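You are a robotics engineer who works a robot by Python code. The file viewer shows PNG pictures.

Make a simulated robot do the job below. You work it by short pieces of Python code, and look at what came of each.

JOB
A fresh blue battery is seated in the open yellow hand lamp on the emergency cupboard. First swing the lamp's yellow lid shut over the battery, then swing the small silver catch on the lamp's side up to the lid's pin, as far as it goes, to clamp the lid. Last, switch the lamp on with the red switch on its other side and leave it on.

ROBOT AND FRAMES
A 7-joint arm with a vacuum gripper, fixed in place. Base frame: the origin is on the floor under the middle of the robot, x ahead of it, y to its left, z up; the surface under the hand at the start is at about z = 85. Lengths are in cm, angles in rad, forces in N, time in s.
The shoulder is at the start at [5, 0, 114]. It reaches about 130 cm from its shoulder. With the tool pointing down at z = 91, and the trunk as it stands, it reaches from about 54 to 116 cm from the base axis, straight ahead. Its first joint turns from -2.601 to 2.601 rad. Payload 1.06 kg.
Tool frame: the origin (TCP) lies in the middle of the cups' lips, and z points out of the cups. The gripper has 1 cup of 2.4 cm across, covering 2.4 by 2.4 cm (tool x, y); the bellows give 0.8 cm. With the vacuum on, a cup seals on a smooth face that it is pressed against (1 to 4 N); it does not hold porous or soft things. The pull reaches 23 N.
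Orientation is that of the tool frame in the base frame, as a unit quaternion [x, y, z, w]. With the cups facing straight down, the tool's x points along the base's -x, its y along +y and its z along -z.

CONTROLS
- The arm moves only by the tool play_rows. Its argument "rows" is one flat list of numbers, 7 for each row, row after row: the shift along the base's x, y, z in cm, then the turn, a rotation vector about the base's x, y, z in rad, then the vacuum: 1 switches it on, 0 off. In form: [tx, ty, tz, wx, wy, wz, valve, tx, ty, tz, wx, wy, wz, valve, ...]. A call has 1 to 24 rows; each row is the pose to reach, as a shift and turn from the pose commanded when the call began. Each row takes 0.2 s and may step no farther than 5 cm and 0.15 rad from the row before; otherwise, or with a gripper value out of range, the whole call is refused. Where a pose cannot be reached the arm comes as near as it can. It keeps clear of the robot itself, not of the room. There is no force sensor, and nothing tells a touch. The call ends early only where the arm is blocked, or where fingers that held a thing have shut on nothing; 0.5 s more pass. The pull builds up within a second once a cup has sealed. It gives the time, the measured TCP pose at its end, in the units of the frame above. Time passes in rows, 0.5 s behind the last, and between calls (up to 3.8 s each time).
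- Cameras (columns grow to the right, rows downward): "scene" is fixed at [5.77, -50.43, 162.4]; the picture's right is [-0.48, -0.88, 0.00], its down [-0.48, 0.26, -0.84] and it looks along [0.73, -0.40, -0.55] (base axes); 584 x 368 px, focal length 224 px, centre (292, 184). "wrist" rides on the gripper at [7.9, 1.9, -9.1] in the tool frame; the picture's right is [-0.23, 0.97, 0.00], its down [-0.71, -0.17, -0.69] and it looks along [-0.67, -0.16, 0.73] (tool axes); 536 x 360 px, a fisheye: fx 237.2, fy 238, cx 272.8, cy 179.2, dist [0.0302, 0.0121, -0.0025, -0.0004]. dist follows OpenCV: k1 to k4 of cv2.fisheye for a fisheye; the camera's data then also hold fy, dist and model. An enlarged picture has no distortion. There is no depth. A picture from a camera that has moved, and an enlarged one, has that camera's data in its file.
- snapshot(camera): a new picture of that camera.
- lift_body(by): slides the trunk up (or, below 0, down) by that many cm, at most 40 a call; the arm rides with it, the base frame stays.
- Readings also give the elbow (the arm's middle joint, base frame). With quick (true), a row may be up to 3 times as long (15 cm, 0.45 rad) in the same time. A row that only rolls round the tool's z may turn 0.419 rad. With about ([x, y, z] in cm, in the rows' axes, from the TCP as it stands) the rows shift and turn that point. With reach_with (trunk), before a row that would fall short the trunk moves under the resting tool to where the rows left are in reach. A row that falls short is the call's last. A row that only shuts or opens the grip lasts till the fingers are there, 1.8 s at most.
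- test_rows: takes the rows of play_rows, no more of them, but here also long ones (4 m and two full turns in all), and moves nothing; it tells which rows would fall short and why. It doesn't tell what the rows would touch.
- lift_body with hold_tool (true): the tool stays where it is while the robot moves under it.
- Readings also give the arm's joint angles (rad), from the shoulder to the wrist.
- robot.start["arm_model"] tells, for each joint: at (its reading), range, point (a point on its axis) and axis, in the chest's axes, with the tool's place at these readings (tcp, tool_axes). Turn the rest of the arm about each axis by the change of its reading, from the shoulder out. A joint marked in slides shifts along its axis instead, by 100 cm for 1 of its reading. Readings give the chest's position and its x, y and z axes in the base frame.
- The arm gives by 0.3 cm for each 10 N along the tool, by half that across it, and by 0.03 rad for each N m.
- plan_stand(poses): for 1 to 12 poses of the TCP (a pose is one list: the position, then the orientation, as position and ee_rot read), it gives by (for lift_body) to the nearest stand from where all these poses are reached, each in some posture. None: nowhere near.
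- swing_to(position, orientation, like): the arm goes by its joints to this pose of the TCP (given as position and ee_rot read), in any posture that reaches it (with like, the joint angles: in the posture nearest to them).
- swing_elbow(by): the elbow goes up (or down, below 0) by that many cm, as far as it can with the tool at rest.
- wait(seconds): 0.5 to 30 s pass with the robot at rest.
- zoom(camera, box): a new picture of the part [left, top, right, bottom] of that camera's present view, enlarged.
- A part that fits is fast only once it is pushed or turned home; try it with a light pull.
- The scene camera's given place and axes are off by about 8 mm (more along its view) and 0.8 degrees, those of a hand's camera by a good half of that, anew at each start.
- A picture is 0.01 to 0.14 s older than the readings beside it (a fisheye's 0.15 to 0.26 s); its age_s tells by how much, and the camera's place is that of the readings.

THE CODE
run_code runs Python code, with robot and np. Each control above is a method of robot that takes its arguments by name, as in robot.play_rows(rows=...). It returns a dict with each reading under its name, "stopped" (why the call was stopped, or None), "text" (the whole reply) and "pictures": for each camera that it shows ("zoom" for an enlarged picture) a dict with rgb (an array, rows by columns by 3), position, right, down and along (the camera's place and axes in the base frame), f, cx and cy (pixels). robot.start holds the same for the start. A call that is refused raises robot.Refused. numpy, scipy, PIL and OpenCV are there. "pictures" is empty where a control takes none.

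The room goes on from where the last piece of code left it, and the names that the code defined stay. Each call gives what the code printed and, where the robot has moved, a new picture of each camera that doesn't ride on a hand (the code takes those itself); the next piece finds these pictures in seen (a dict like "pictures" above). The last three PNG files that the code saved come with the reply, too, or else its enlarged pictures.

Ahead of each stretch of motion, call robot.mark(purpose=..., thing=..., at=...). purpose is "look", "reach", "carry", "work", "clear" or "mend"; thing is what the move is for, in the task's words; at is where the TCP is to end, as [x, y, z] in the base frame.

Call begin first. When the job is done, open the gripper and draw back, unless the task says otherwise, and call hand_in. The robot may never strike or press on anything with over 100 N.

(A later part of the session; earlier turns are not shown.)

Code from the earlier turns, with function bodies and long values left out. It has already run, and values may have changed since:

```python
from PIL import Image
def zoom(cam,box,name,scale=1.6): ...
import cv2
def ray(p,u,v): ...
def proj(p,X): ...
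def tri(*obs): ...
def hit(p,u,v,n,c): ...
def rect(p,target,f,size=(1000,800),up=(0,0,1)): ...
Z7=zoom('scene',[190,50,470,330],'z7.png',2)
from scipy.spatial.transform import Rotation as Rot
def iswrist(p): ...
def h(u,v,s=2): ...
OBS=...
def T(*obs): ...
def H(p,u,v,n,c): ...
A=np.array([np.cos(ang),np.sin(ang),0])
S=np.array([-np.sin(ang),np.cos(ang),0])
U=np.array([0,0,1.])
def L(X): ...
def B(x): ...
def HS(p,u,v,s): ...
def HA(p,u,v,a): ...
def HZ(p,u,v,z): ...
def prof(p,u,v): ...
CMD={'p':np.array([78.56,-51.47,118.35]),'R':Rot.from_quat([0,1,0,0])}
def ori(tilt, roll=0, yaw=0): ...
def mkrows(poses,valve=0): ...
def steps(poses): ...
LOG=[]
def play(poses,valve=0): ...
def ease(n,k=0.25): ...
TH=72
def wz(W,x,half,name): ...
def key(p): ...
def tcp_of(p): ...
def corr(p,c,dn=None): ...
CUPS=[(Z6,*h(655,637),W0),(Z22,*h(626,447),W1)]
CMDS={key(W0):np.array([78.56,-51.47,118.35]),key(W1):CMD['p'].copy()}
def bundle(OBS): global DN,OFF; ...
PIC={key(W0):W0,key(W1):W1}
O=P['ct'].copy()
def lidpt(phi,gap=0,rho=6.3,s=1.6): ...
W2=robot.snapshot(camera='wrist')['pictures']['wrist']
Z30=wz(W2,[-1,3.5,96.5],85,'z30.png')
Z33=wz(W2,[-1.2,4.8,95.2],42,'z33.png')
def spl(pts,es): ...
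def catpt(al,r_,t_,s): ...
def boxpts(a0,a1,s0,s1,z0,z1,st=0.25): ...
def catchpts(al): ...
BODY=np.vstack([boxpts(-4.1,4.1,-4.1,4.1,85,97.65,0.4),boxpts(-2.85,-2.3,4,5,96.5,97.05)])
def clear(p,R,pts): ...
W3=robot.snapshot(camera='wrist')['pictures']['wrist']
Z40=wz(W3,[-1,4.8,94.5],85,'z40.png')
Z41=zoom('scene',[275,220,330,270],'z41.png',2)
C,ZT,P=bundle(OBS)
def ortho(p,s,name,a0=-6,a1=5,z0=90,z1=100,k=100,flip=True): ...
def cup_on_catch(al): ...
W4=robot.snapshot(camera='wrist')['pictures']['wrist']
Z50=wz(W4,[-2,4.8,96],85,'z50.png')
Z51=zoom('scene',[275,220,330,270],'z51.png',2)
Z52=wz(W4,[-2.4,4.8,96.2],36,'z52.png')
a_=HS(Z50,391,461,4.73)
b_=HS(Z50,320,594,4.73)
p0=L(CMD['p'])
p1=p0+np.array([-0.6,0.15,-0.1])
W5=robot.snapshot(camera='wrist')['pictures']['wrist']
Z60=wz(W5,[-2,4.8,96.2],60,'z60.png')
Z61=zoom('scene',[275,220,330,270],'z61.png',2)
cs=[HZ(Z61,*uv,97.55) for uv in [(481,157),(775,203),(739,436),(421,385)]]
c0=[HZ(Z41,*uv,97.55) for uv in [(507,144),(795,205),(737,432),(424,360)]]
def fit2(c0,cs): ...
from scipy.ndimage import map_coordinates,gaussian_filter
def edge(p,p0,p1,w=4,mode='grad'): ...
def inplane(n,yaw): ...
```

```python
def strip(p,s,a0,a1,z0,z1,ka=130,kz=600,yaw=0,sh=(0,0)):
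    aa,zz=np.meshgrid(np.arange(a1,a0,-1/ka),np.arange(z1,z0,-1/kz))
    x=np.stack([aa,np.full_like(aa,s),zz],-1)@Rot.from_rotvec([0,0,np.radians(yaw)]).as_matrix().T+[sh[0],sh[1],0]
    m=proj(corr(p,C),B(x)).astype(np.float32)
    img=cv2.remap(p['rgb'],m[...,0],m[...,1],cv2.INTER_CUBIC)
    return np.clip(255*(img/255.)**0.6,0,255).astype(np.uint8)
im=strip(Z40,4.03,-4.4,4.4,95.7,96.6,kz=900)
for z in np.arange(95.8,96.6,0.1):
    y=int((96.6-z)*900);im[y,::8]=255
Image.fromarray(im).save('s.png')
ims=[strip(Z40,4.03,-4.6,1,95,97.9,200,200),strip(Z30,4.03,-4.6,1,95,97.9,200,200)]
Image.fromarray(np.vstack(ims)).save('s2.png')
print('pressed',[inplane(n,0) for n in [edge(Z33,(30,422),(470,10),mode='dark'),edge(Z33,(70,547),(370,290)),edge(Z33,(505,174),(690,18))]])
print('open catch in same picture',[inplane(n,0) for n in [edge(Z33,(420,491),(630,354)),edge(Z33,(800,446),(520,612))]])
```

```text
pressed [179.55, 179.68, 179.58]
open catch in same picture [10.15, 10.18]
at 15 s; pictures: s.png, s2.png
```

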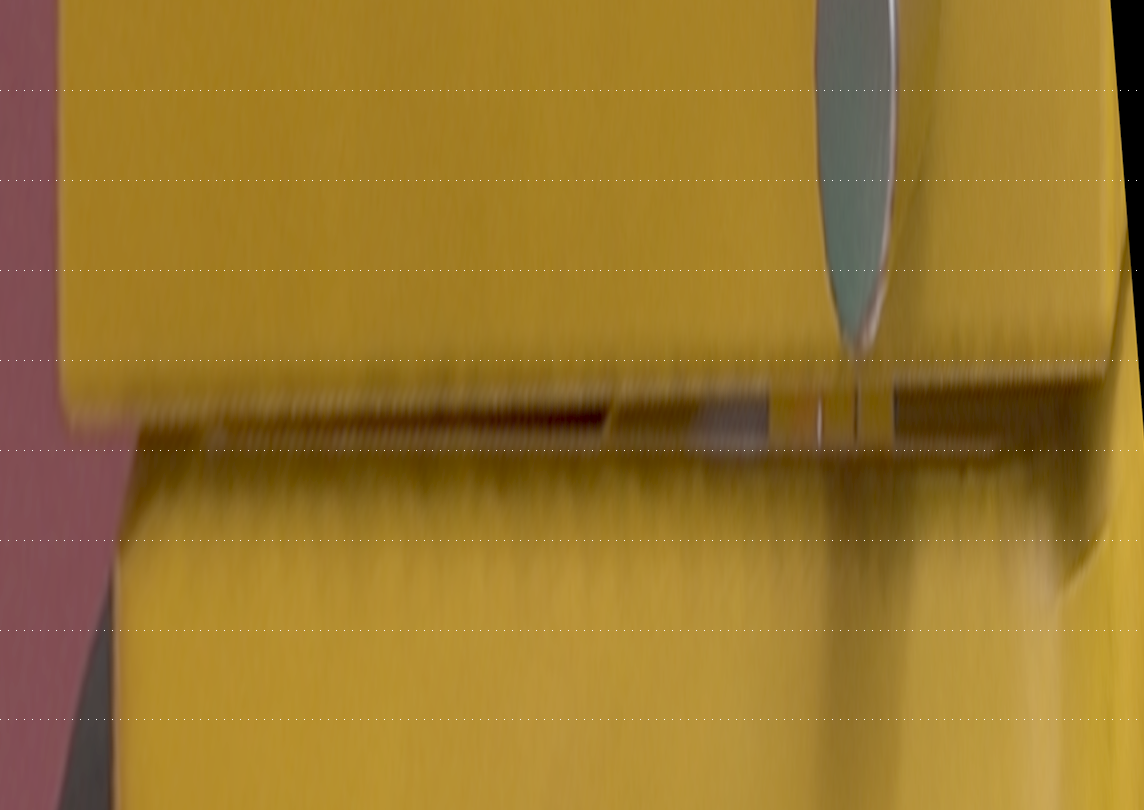

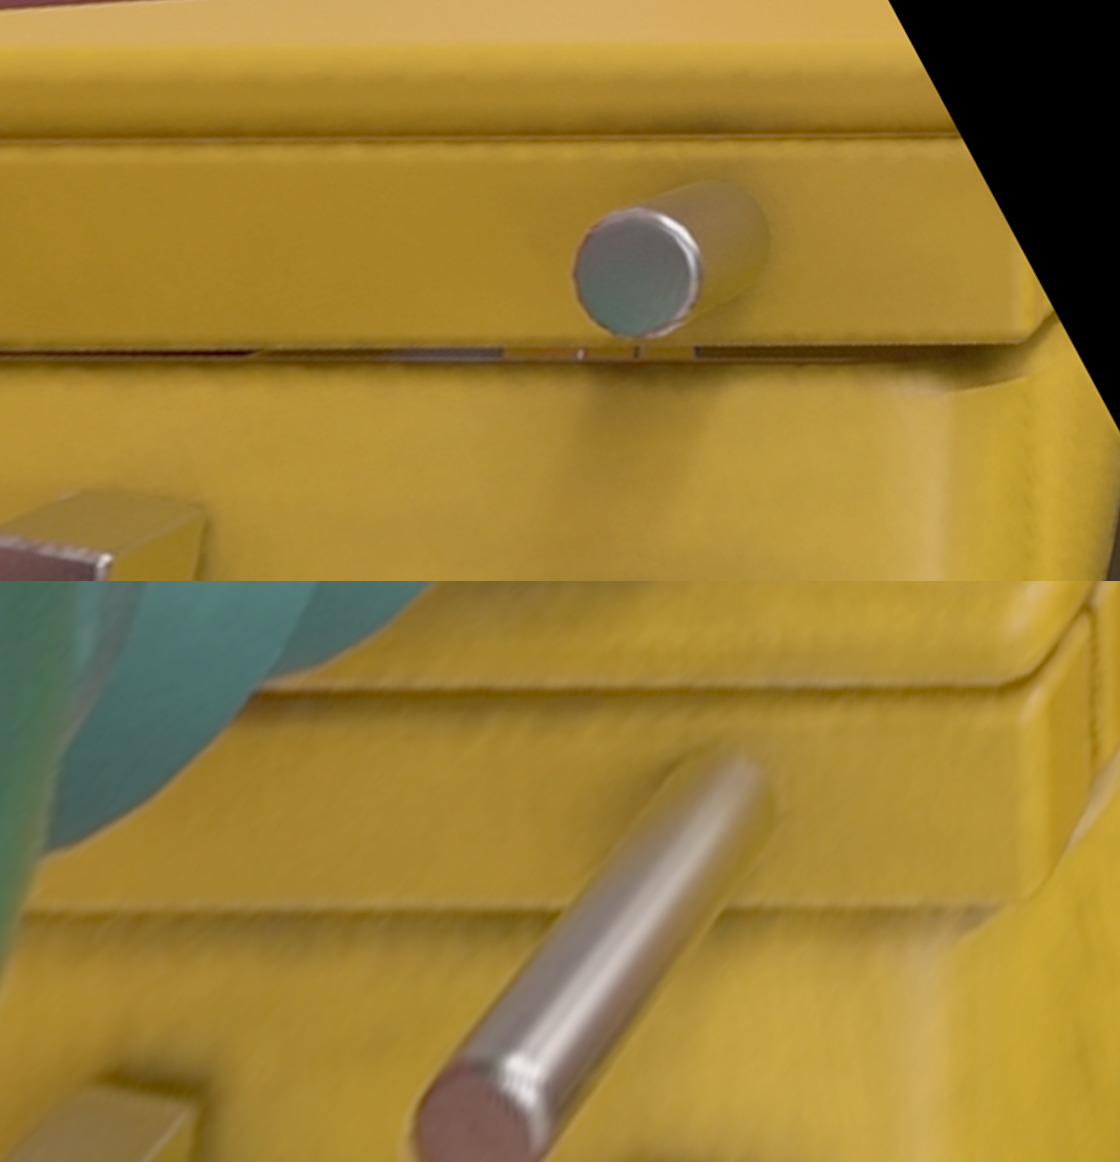

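```python
p0=L(CMD['p']);p1=np.array([-0.3,6.7,97.25])
n=12;e1=ease(n,0.25);e2=np.r_[ease(6,0.3),np.ones(n-6)];e2=0.5*e2+0.5*e1
path=[(B(p0+(p1-p0)*b),ori(72-12*a,-70*a)) for a,b in zip(e1,e2)]
print(steps(path));t=robot.test_rows(rows=mkrows(path))['text'];print(t)
if t.startswith('every'):
    robot.mark(purpose='clear',thing="the small silver catch",at=list(map(float,B(p1))))
    r=play(path)
    W6=robot.snapshot(camera='wrist')['pictures']['wrist']
    Z70=wz(W6,[-1,4.5,95.5],100,'z70.png')
    Z71=wz(W6,[-3,4.8,96.3],40,'z71.png')
    Z72=zoom('scene',[275,220,330,270],'z72.png',2)
```

```text
(array([0.08, 0.25, 0.33, 0.34, 0.3 , 0.17, 0.11, 0.11, 0.11, 0.09, 0.05,
       0.02]), array([0.02, 0.07, 0.12, 0.14, 0.14, 0.14, 0.14, 0.14, 0.14, 0.12, 0.07,
       0.02]))
every row is in reach
time: 17.2
position: [60.58, -79.34, 97.29]
ee_rot: [0.498, 0.708, -0.493, -0.087]
joint angles: [0.787, 1.496, 0.227, 0.248, -1.051, -1.534, 0.503]
elbow: [65.31, -60.2, 107.62]
joints allow a turn about the tool's z of: [2.443, -3.491]
trunk travel left (down, up): [-63.5, 7.5]
chest position: [-0.01, -0.02, 113.93]
chest axes: [[1.0, 0.0, 0.0], [0.0, 1.0, 0.0001], [0.0, -0.0001, 1.0]]
cmd L [-0.3   6.7  97.25] meas L [-0.13  6.81 97.29] rot err [-1.49 -3.24 -2.39] mrad
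z72.png {'position': array([  5.77, -50.43, 162.4 ]), 'right': array([-0.48, -0.88,  0.  ]), 'down': array([-0.48,  0.26, -0.84]), 'along': array([ 0.73, -0.4 , -0.55]), 'f': 1651.7, 'cx': 214.7, 'cy': -265.0, 'age_s': 0.097} (368, 584, 3)
at 17 s; pictures: scene, z70.png, z71.png, z72.png
```

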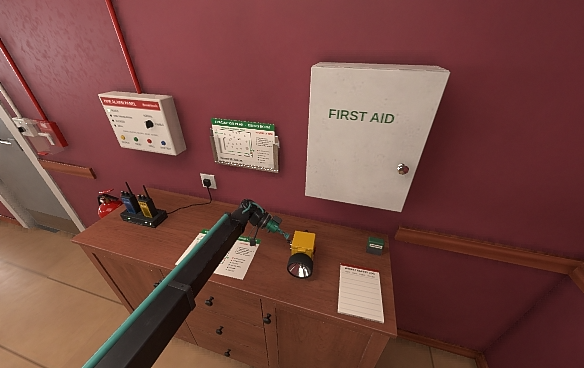

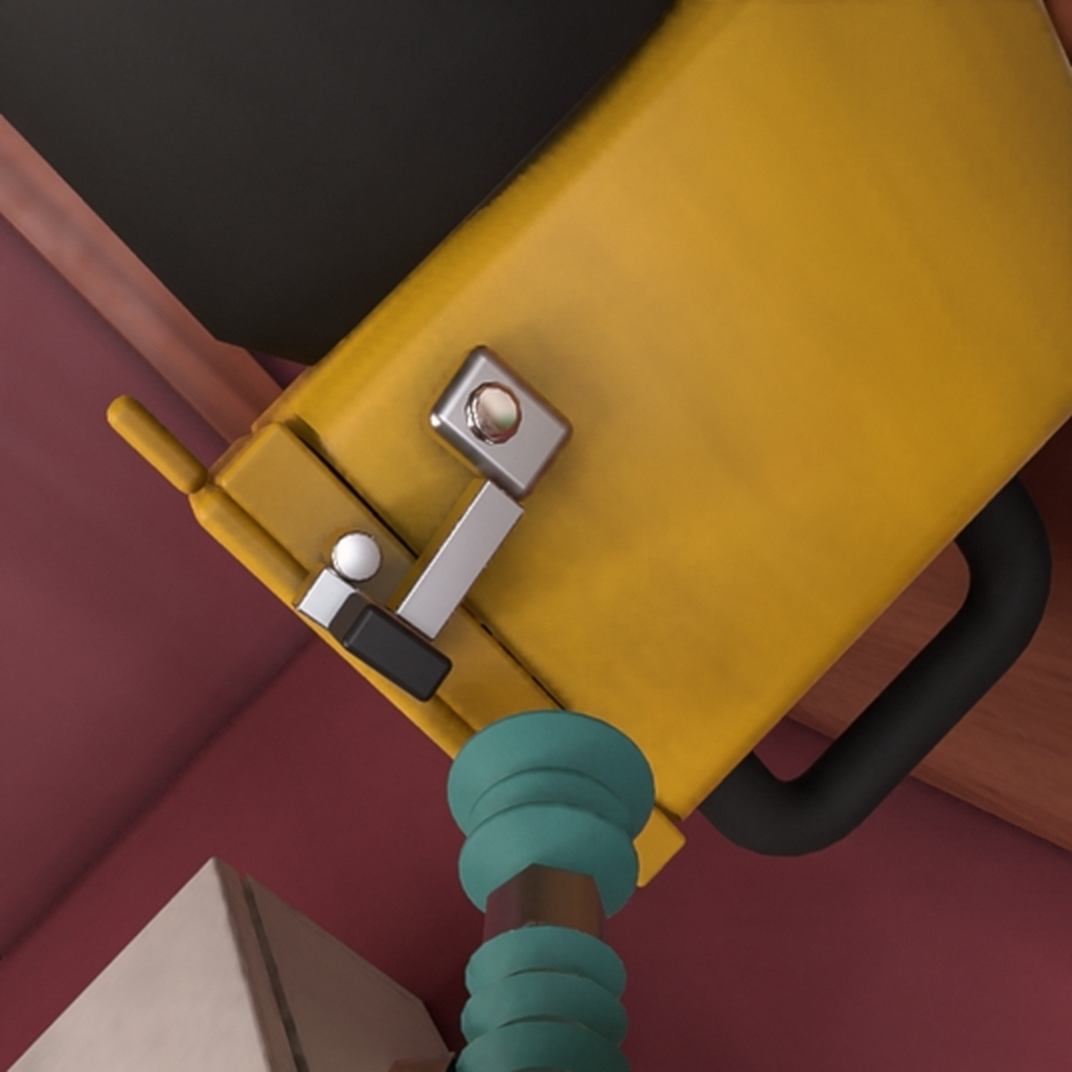

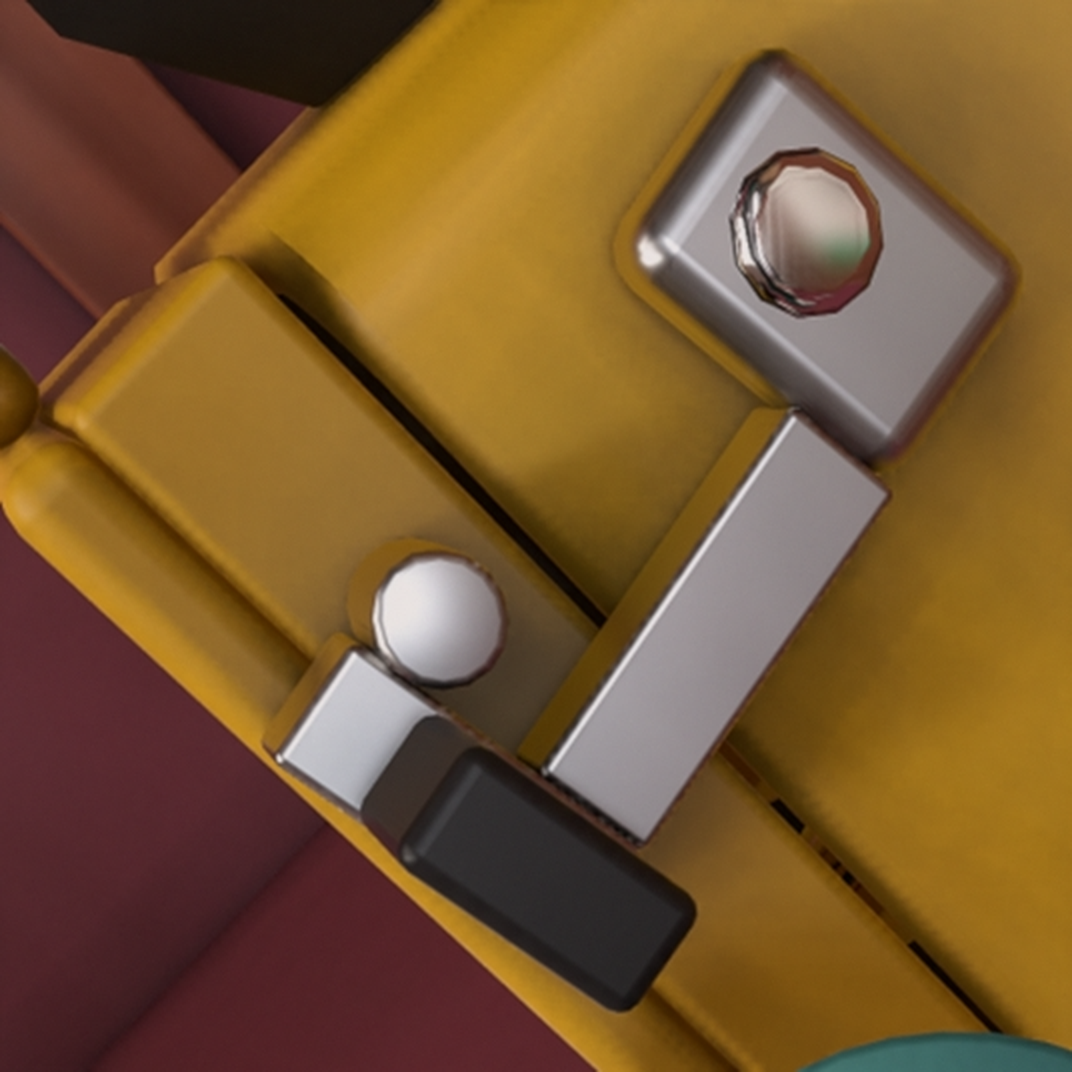

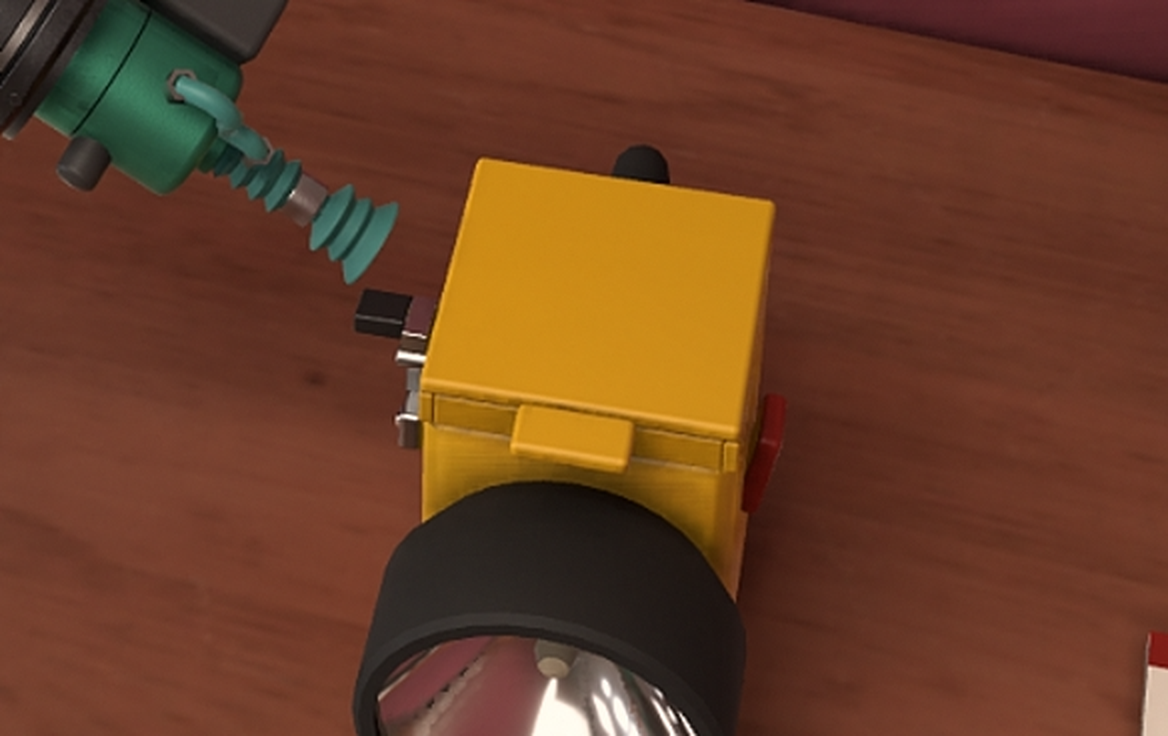

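```python
u,v=proj(W6,hit(Z71,*h(410,670),S,O@S+4.8))
Z73=robot.zoom(camera='wrist',box=[int(u-10),int(v-10),int(u+10),int(v+10)])['pictures']['zoom']
print(Z73['f'])
im=Image.fromarray(np.clip(255*(Z73['rgb']/255.)**0.7,0,255).astype(np.uint8));im.crop((168,168,368,368)).resize((1000,1000),Image.BICUBIC).save('z73.png')
YW=4.7
print('lid',[inplane(n,YW) for n in [edge(Z71,(90,452),(300,650),mode='dark'),edge(Z71,(290,312),(590,620),w=2),edge(Z71,(40,553),(580,1056))]])
print('rim',[inplane(n,YW) for n in [edge(Z71,(370,370),(598,608),w=2)]])
print('catch',[inplane(n,YW) for n in [edge(Z71,(882,505),(655,832)),edge(Z71,(745,418),(526,742)),edge(Z71,(415,872),(610,1007))]])
Image.fromarray(strip(Z70,4.03,-4.4,4.4,95.7,96.6,kz=900,yaw=YW,sh=(-0.42,0.21))).save('s.png')
Image.fromarray(strip(Z71,4.75,-4.6,0.4,93.3,98.1,200,200,yaw=YW,sh=(-0.42,0.21))).save('s2.png')
```

```text
1999.6
lid [0.47, 0.65, 0.61]
rim [0.99]
catch [82.12, 82.1, 171.97]
at 17 s; pictures: z73.png, s.png, s2.png
```

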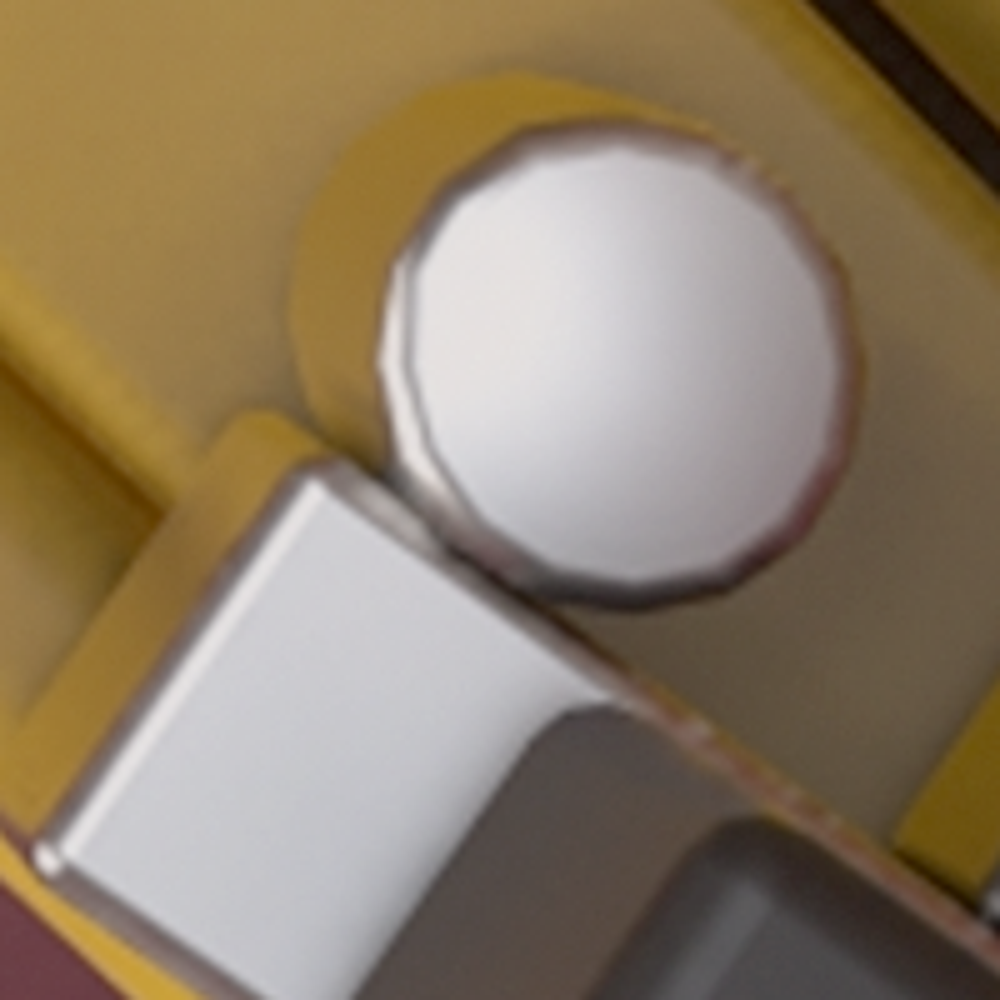

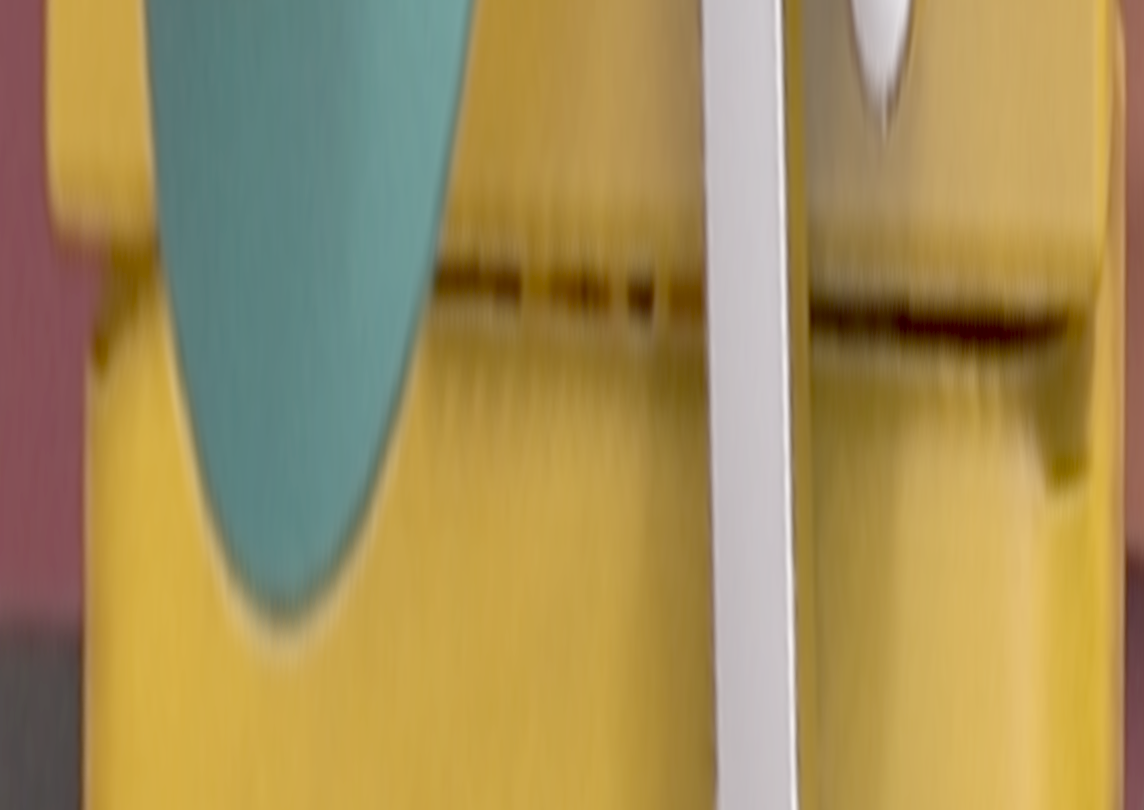

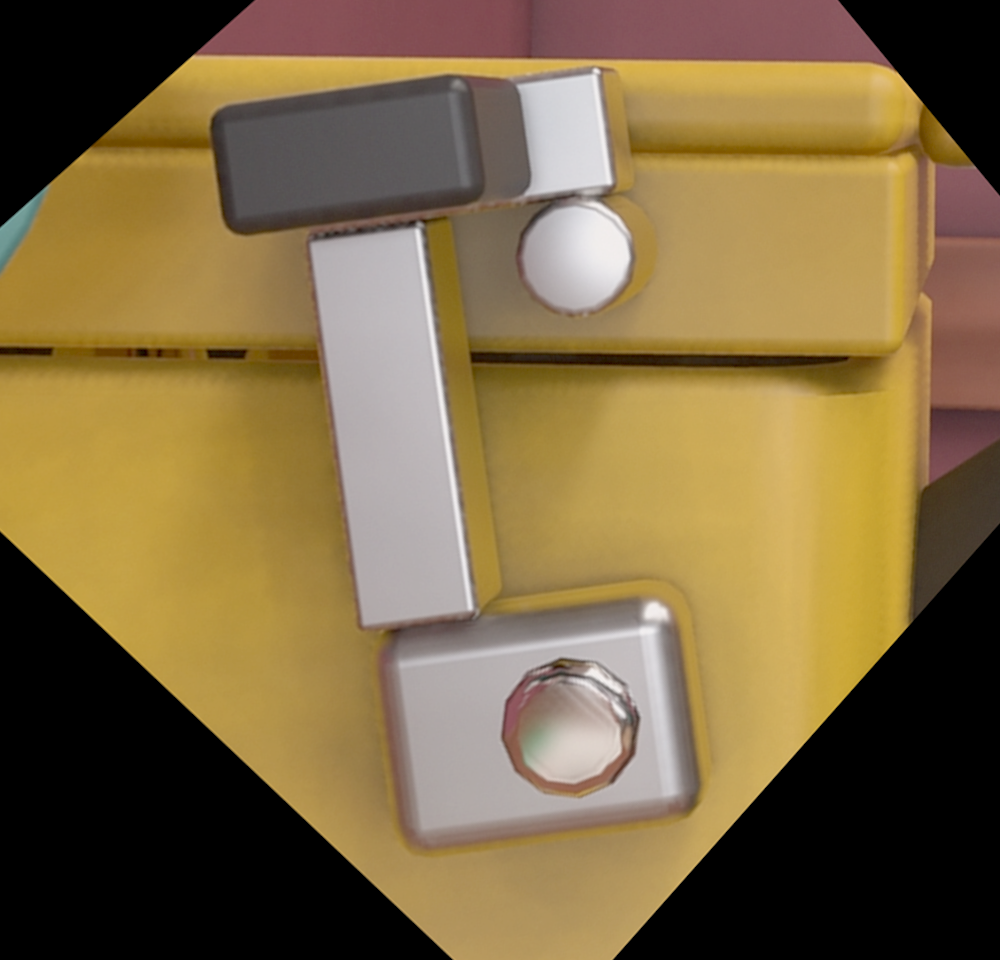

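```python
for n,o in dict(hookTop=[(Z60,481,345),(Z71,278,763),(Z72,404,333)],pin=[(Z60,611,409),(Z71,441,620),(Z72,397,357)],piv=[(Z60,891,505),(Z71,816,228)],thTB=[(Z60,533,572),(Z71,402,857),(Z72,356,315)],thBB=[(Z60,449,730),(Z71,625,1013),(Z72,365,290)]).items():
    X,e=T(*o);print(n,L(X),e,L(T(*o[:2])[0]))
n=edge(Z70,(252,890),(296,1060),mode='dark');print('box vertical, deg off',np.degrees(np.arcsin(n[2])))
n=edge(Z70,(690,810),(1060,425));print('lamp back edge',np.degrees(np.arcsin(n[2])))
n=edge(Z40,(250,866),(650,928));print('lamp back edge before',np.degrees(np.arcsin(n[2])))
Image.fromarray(W6['rgb']).resize((1072,720),Image.LANCZOS).save('w6.png')
Z74=wz(W6,[-3,4,87],110,'z74.png')
```

```text
hookTop [-3.39  4.84 97.63] [0.13 0.13 0.09] [-3.5   5.18 97.74]
pin [-3.37  5.   96.71] [0.09 0.12 0.09] [-3.43  5.26 96.83]
piv [-3.4   5.24 94.52] [0.05 0.05] [-3.4   5.24 94.52]
thTB [-3.1   6.23 97.57] [0.12 0.11 0.09] [-3.2   6.49 97.67]
thBB [-2.02  6.33 97.4 ] [0.13 0.13 0.12] [-2.15  6.62 97.52]
box vertical, deg off 54.44800967639673
lamp back edge -0.8283216730110523
lamp back edge before -0.0941614686636926
at 17 s; pictures: w6.png, z74.png
```

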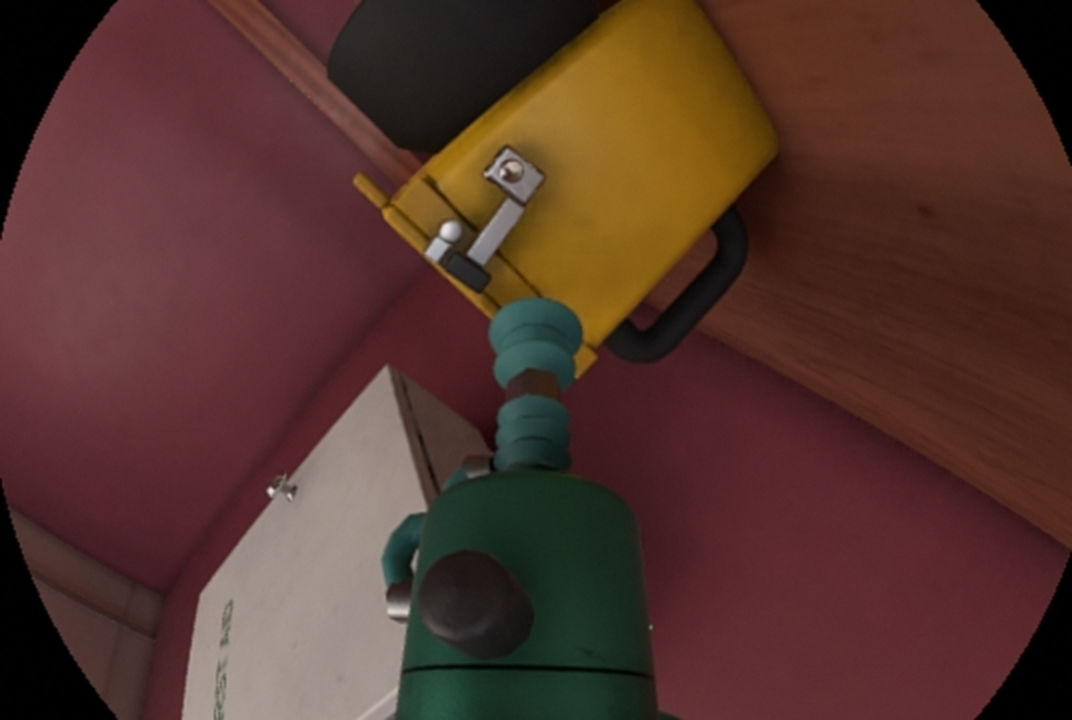

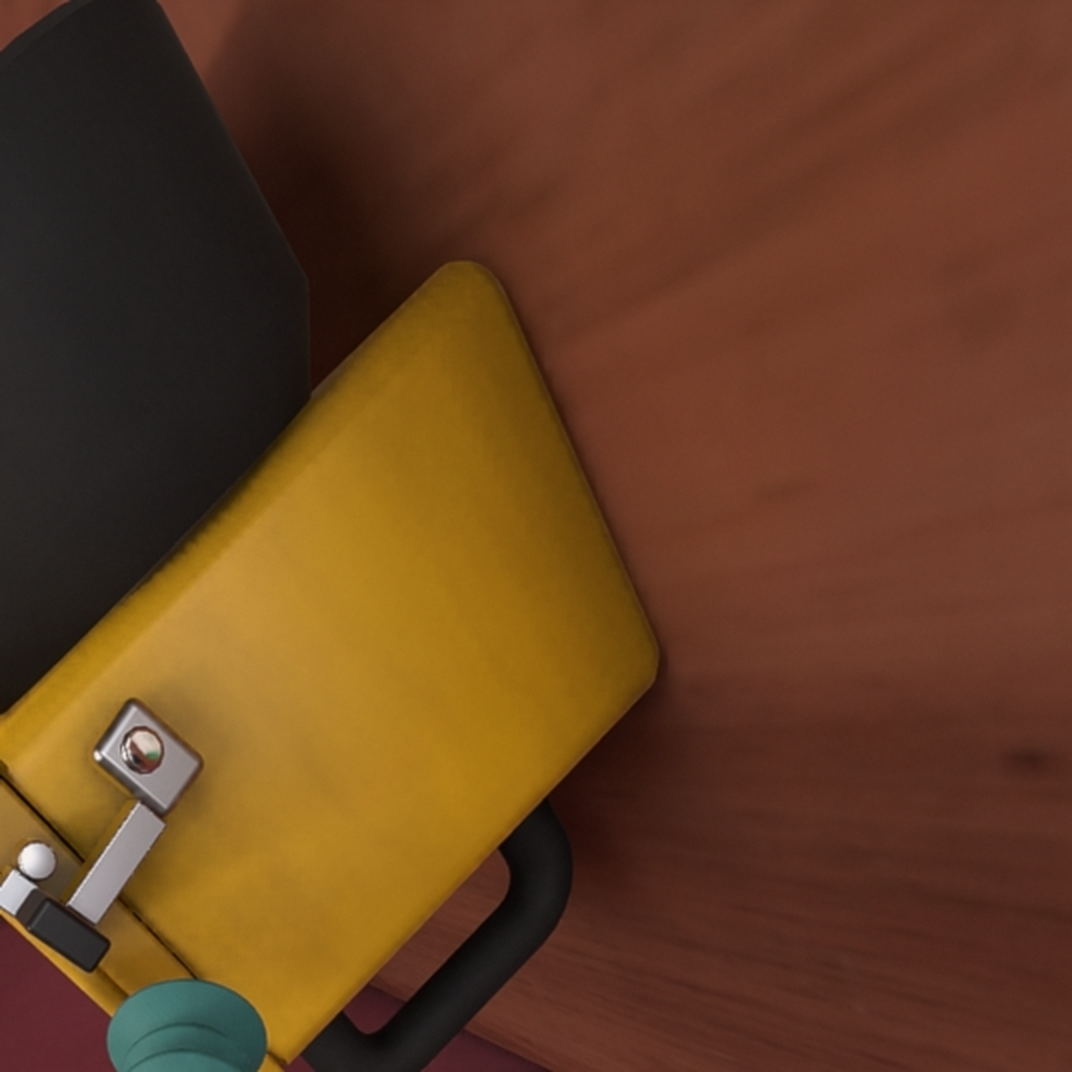

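```python
PIC[key(W5)]=W5;CMDS[key(W5)]=LOG[-2][0][0].copy()
PIC[key(W6)]=W6;CMDS[key(W6)]=CMD['p'].copy()
OBS['pknot']+=[(W5,*h(718,557)),(Z74,*h(1024,759))]
OBS['boxR']=[(Z7,*h(771,425)),(W2,*h(258,121)),(W3,*h(200,59)),(W5,*h(249,90)),(Z70,*h(214,857))]
for n,o in dict(n_hookTop=[(Z60,481,345),(Z71,278,763)],n_pin=[(Z60,611,409),(Z71,441,620),(Z72,397,357)],n_piv=[(Z60,891,505),(Z71,816,228)],n_thTB=[(Z60,533,572),(Z71,402,857),(Z72,356,315)],n_thBB=[(Z60,449,730),(Z71,625,1013),(Z72,365,290)]).items():
    OBS[n]=[(p,*h(u,v)) for p,u,v in o]
CUPS.append((Z72,*h(373,243),W6))
C,ZT,P=bundle(OBS)
n=edge(Z70,(690,810),(1060,425));print('lamp back edge',np.degrees(np.arcsin(n[2])))
n=edge(Z40,(250,866),(650,928));print('lamp back edge before',np.degrees(np.arcsin(n[2])))
cs=[HZ(Z72,*uv,97.55) for uv in [(480,157),(774,203),(739,436),(421,385)]]
c0=[HZ(Z41,*uv,97.55) for uv in [(507,144),(795,205),(737,432),(424,360)]]
print(np.array(cs),np.mean(cs,0),fit2(c0,cs))
```

```text
cost 92.16145735940556 407
[ 0.    0.45 -0.84] [ 0.13  0.24 -0.32] [ 0.24  0.34 -0.15] [ 0.11 -0.22 -0.3 ] 85.0491491136746 off [ 0.03  0.03 -0.03] [array([-0.01, -0.1 ,  0.04]), array([-0.11,  0.13,  0.04]), array([ 0.09, -0.05, -0.  ]), array([-0.  ,  0.05,  0.02]), array([-0.  , -0.07,  0.08]), array([-0.01, -0.  , -0.12])]
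pA [ 3.99 50.94 85.05] [0.12 0.09 0.09] [0.08 0.08]
pB [ 5.6  21.34 85.06] [0.07 0.08 0.09] [0. 0.]
pC [-16.79  49.81  85.04] [0.1  0.09 0.09] [0.01 0.01]
pd1 [-4.05 44.84 85.05] [0.1  0.08 0.09] [0.01 0.01]
pd2 [-3.56 38.12 85.05] [0.08 0.07 0.09] [0.02 0.02]
pd3 [-10.31  33.22  85.04] [0.08 0.06 0.09] [0.02 0.02]
pd4 [-11.95  28.58  85.05] [0.07 0.06 0.09] [0.01 0.01]
pknot [ 5.15 10.08 85.06] [0.05 0.06 0.07] [0.08 0.04 0.04 0.04 0.06 0.13 0.11]
xpin [  6.18   5.   102.45] [0.05 0.08 0.06] [0.04 0.04 0.01]
ct [-0.11  0.04 96.74] [0.05 0.07 0.06] [0.01 0.02 0.01]
kt [ 1.88 -1.97 96.75] [0.05 0.07 0.07] [0.01 0.02 0.02]
xpiv [-2.6   4.89 94.39] [0.04 0.06 0.06] [0.01 0.   0.01 0.01]
thTF [-0.    6.17 95.08] [0.04 0.06 0.05] [0.02 0.03 0.02 0.01 0.02]
thTB [ 0.49  6.18 95.17] [0.04 0.06 0.05] [0.01 0.01 0.01 0.02]
thBF [ 0.2   6.16 93.95] [0.04 0.06 0.05] [0.02 0.04 0.   0.02 0.04]
thBB [ 0.72  6.17 94.03] [0.04 0.06 0.05] [0.02 0.02 0.01 0.01]
lidlow [ 3.99  4.05 96.29] [0.05 0.07 0.07] [0.01 0.03 0.03]
lidup [  6.04   4.11 104.12] [0.05 0.08 0.05] [0.02 0.04 0.03]
lidupout [  7.49   4.1  103.65] [0.05 0.08 0.06] [0.01 0.02 0.01]
lidlowout [ 5.4   4.14 95.97] [0.08 0.16 0.17] [0.01 0.01]
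lidupR [  6.15  -4.07 104.04] [0.06 0.08 0.06] [0.07 0.07]
box [ 10.77   2.93 110.27] [0.11 0.16 0.11] [0.18 0.18]
boxw [ 26.22   2.63 109.93] [0.14 0.48 0.13] [0.01 0.01]
xpin2 [-2.69  4.98 96.87] [0.05 0.09 0.11] [0.04 0.04]
armT0 [-1.9   4.81 94.12] [0.04 0.06 0.06] [0.01 0.   0.01]
armB0 [-1.82  4.82 93.58] [0.04 0.06 0.06] [0.01 0.01 0.01]
hookTF [-0.11  4.83 95.45] [0.04 0.06 0.05] [0.01 0.01 0.01]
hookTB [ 0.45  4.81 95.52] [0.04 0.06 0.05] [0.05 0.02 0.03]
armT1 [ 0.01  4.81 94.48] [0.04 0.08 0.06] [0. 0.]
boxR [ 10.65 -32.54 110.31] [0.11 0.19 0.1 ] [0.19 0.18 0.11 0.14 0.2 ]
n_hookTop [-3.4   4.86 97.64] [0.05 0.08 0.05] [0.01 0.01]
n_pin [-3.34  4.99 96.7 ] [0.04 0.06 0.05] [0.04 0.02 0.04]
n_piv [-3.3   4.95 94.32] [0.05 0.07 0.06] [0. 0.]
n_thTB [-3.09  6.22 97.56] [0.04 0.06 0.05] [0.04 0.03 0.01]
n_thBB [-1.99  6.34 97.4 ] [0.04 0.06 0.05] [0.05 0.01 0.04]
lamp back edge -0.613692845088644
lamp back edge before -0.19794068656527408
[[ 3.31  4.68 97.55]
 [ 3.91 -3.38 97.55]
 [-4.17 -4.09 97.55]
 [-4.86  3.97 97.55]] [-0.45  0.29 97.55] (np.float64(4.71522516113576), array([-0.43,  0.23]))
at 17 s; pictures: none, as the robot has not moved
```

```python
YW=4.7;SH=np.array([-0.45,0.29,0]);RY=Rot.from_rotvec([0,0,np.radians(YW)])
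def N(x): return RY.apply(np.asarray(x,float))+SH
LAMP=N(np.vstack([BODY,catchpts(81)]))
p0=L(CMD['p']);pa=np.array([-3.2,4.65,98.5]);pp=np.array([-3.2,4.65,96.5])
es=ease(11,0.25)
qs=spl([p0,[-0.9,6.4,98.8],[-2.4,5.2,99.5],pa],es)
path=[(B(q),ori(60*(1-e),-70-30*e)) for q,e in zip(qs,es)]
print(steps(path),[clear(L(p),R,LAMP) for p,R in path])
path2=[(B(pa+(pp-pa)*e),ori(0,-100)) for e in [0.3,0.6,0.85,1.0]]
t=robot.test_rows(rows=mkrows(path+path2+[(B(pp),ori(0,-60)),(B([-2,0,103]),ori(-20,-60,-5)),(B([0,-7,95]),ori(-65,-60,-20))]))['text'];print(t)
if t.startswith('every') and min(clear(L(p),R,LAMP) for p,R in path)>0.3:
    robot.mark(purpose='work',thing="the small silver catch",at=list(map(float,B(pp))))
    r=play(path+path2)
    W7=robot.snapshot(camera='wrist')['pictures']['wrist']
    Z80=wz(W7,[-3,4.8,96.8],60,'z80.png')
    Z81=zoom('scene',[275,220,330,270],'z81.png',2)
```

```text
(array([0.11, 0.34, 0.56, 0.63, 0.67, 0.68, 0.62, 0.57, 0.56, 0.37, 0.12]), array([0.03, 0.08, 0.13, 0.14, 0.14, 0.14, 0.14, 0.14, 0.13, 0.08, 0.03])) [0.67, 0.69, 0.89, 1.19, 1.47, 1.69, 1.76, 1.6, 1.29, 0.96, 0.85]
every row is in reach
time: 20.5
position: [56.93, -78.64, 96.83]
ee_rot: [0.766, 0.643, -0.003, 0.0]
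joint angles: [0.986, 1.593, 0.222, 0.243, -0.003, -1.595, 0.757]
elbow: [51.5, -70.44, 115.74]
joints allow a turn about the tool's z of: [2.094, -3.665]
trunk travel left (down, up): [-63.5, 7.5]
chest position: [-0.04, 0.06, 114.03]
chest axes: [[1.0, 0.0002, 0.0005], [-0.0002, 1.0, -0.0006], [-0.0005, 0.0006, 1.0]]
cmd L [-3.2   4.65 96.5 ] meas L [-3.2   4.72 96.83] rot err [-5.98  0.51  0.38] mrad
z81.png {'position': array([  5.77, -50.43, 162.4 ]), 'right': array([-0.48, -0.88,  0.  ]), 'down': array([-0.48,  0.26, -0.84]), 'along': array([ 0.73, -0.4 , -0.55]), 'f': 1651.7, 'cx': 214.7, 'cy': -265.0, 'age_s': 0.087} (368, 584, 3)
at 20 s; pictures: scene, z80.png, z81.png
```

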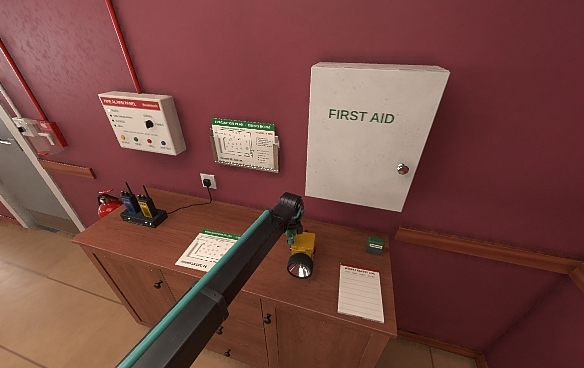

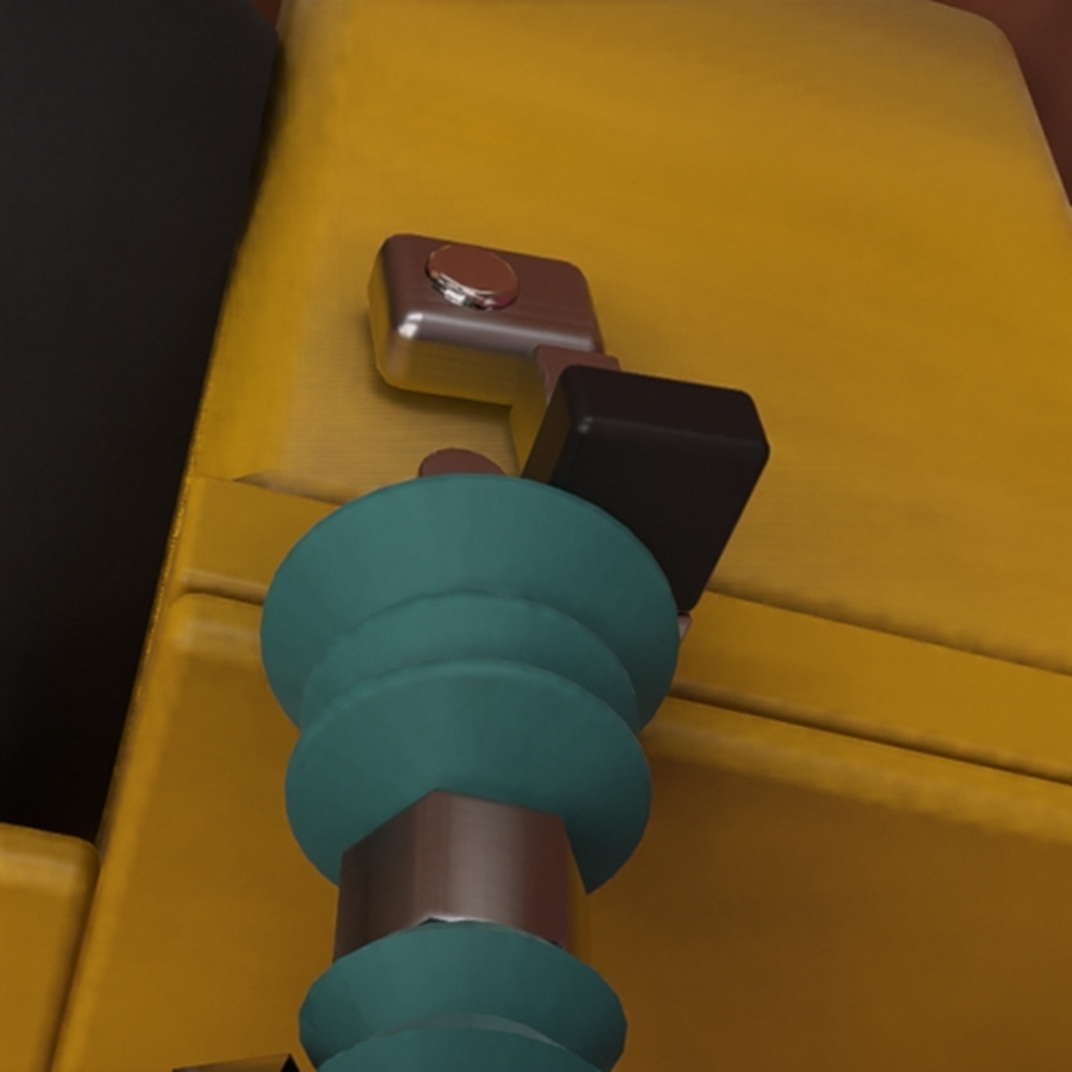

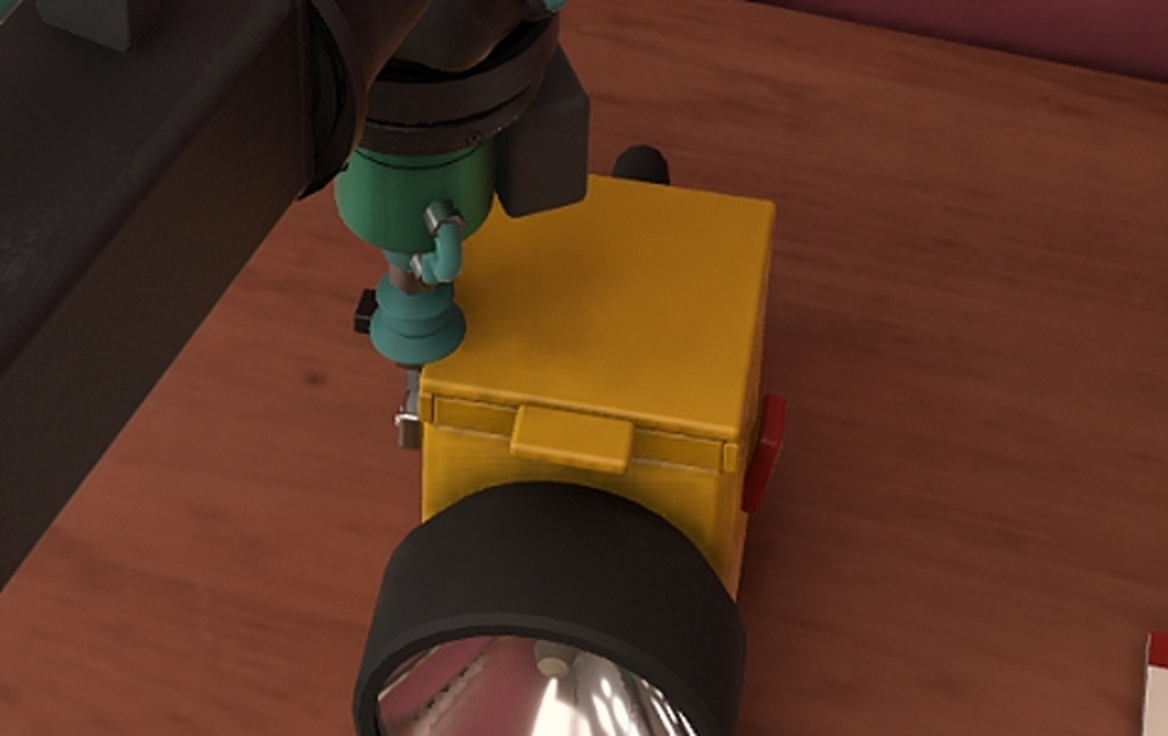

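```python
p0=L(CMD['p']);es=ease(7,0.3)
path=[(B(p0+np.array([-0.45*e,-0.03*e,-0.25*min(1,e*3)])),ori(0,-100+35*e)) for e in es]
print(steps(path))
robot.mark(purpose='work',thing="the small silver catch",at=list(map(float,path[-1][0])))
r=play(path)
W8=robot.snapshot(camera='wrist')['pictures']['wrist']
Z90=wz(W8,[-3,4.8,96.8],60,'z90.png')
Z91=zoom('scene',[275,220,330,270],'z91.png',2)
Image.fromarray(np.hstack([strip(z,4.75,-4.6,0.4,93,98.1,130,130,yaw=YW,sh=SH) for z in (Z80,Z90)])).save('s2.png')
```

```text
(array([0.04, 0.13, 0.14, 0.09, 0.09, 0.07, 0.02]), array([0.03, 0.09, 0.12, 0.12, 0.12, 0.09, 0.03]))
time: 22.2
position: [56.56, -78.31, 97.01]
ee_rot: [0.538, 0.843, 0.0, 0.002]
joint angles: [0.99, 1.593, 0.22, 0.239, 0.003, -1.59, 0.148]
elbow: [51.14, -70.31, 115.95]
joints allow a turn about the tool's z of: [2.793, -3.142]
trunk travel left (down, up): [-63.5, 7.5]
chest position: [-0.05, 0.1, 114.01]
chest axes: [[1.0, 0.0002, 0.0006], [-0.0002, 1.0, -0.0011], [-0.0006, 0.0011, 1.0]]
cmd L [-3.65  4.62 96.25] meas L [-3.7   4.69 97.01] rot err [ 0.87 -3.9  -1.6 ] mrad
z91.png {'position': array([  5.77, -50.43, 162.4 ]), 'right': array([-0.48, -0.88,  0.  ]), 'down': array([-0.48,  0.26, -0.84]), 'along': array([ 0.73, -0.4 , -0.55]), 'f': 1651.7, 'cx': 214.7, 'cy': -265.0, 'age_s': 0.057} (368, 584, 3)
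at 22 s; pictures: scene, z90.png, z91.png, s2.png
```

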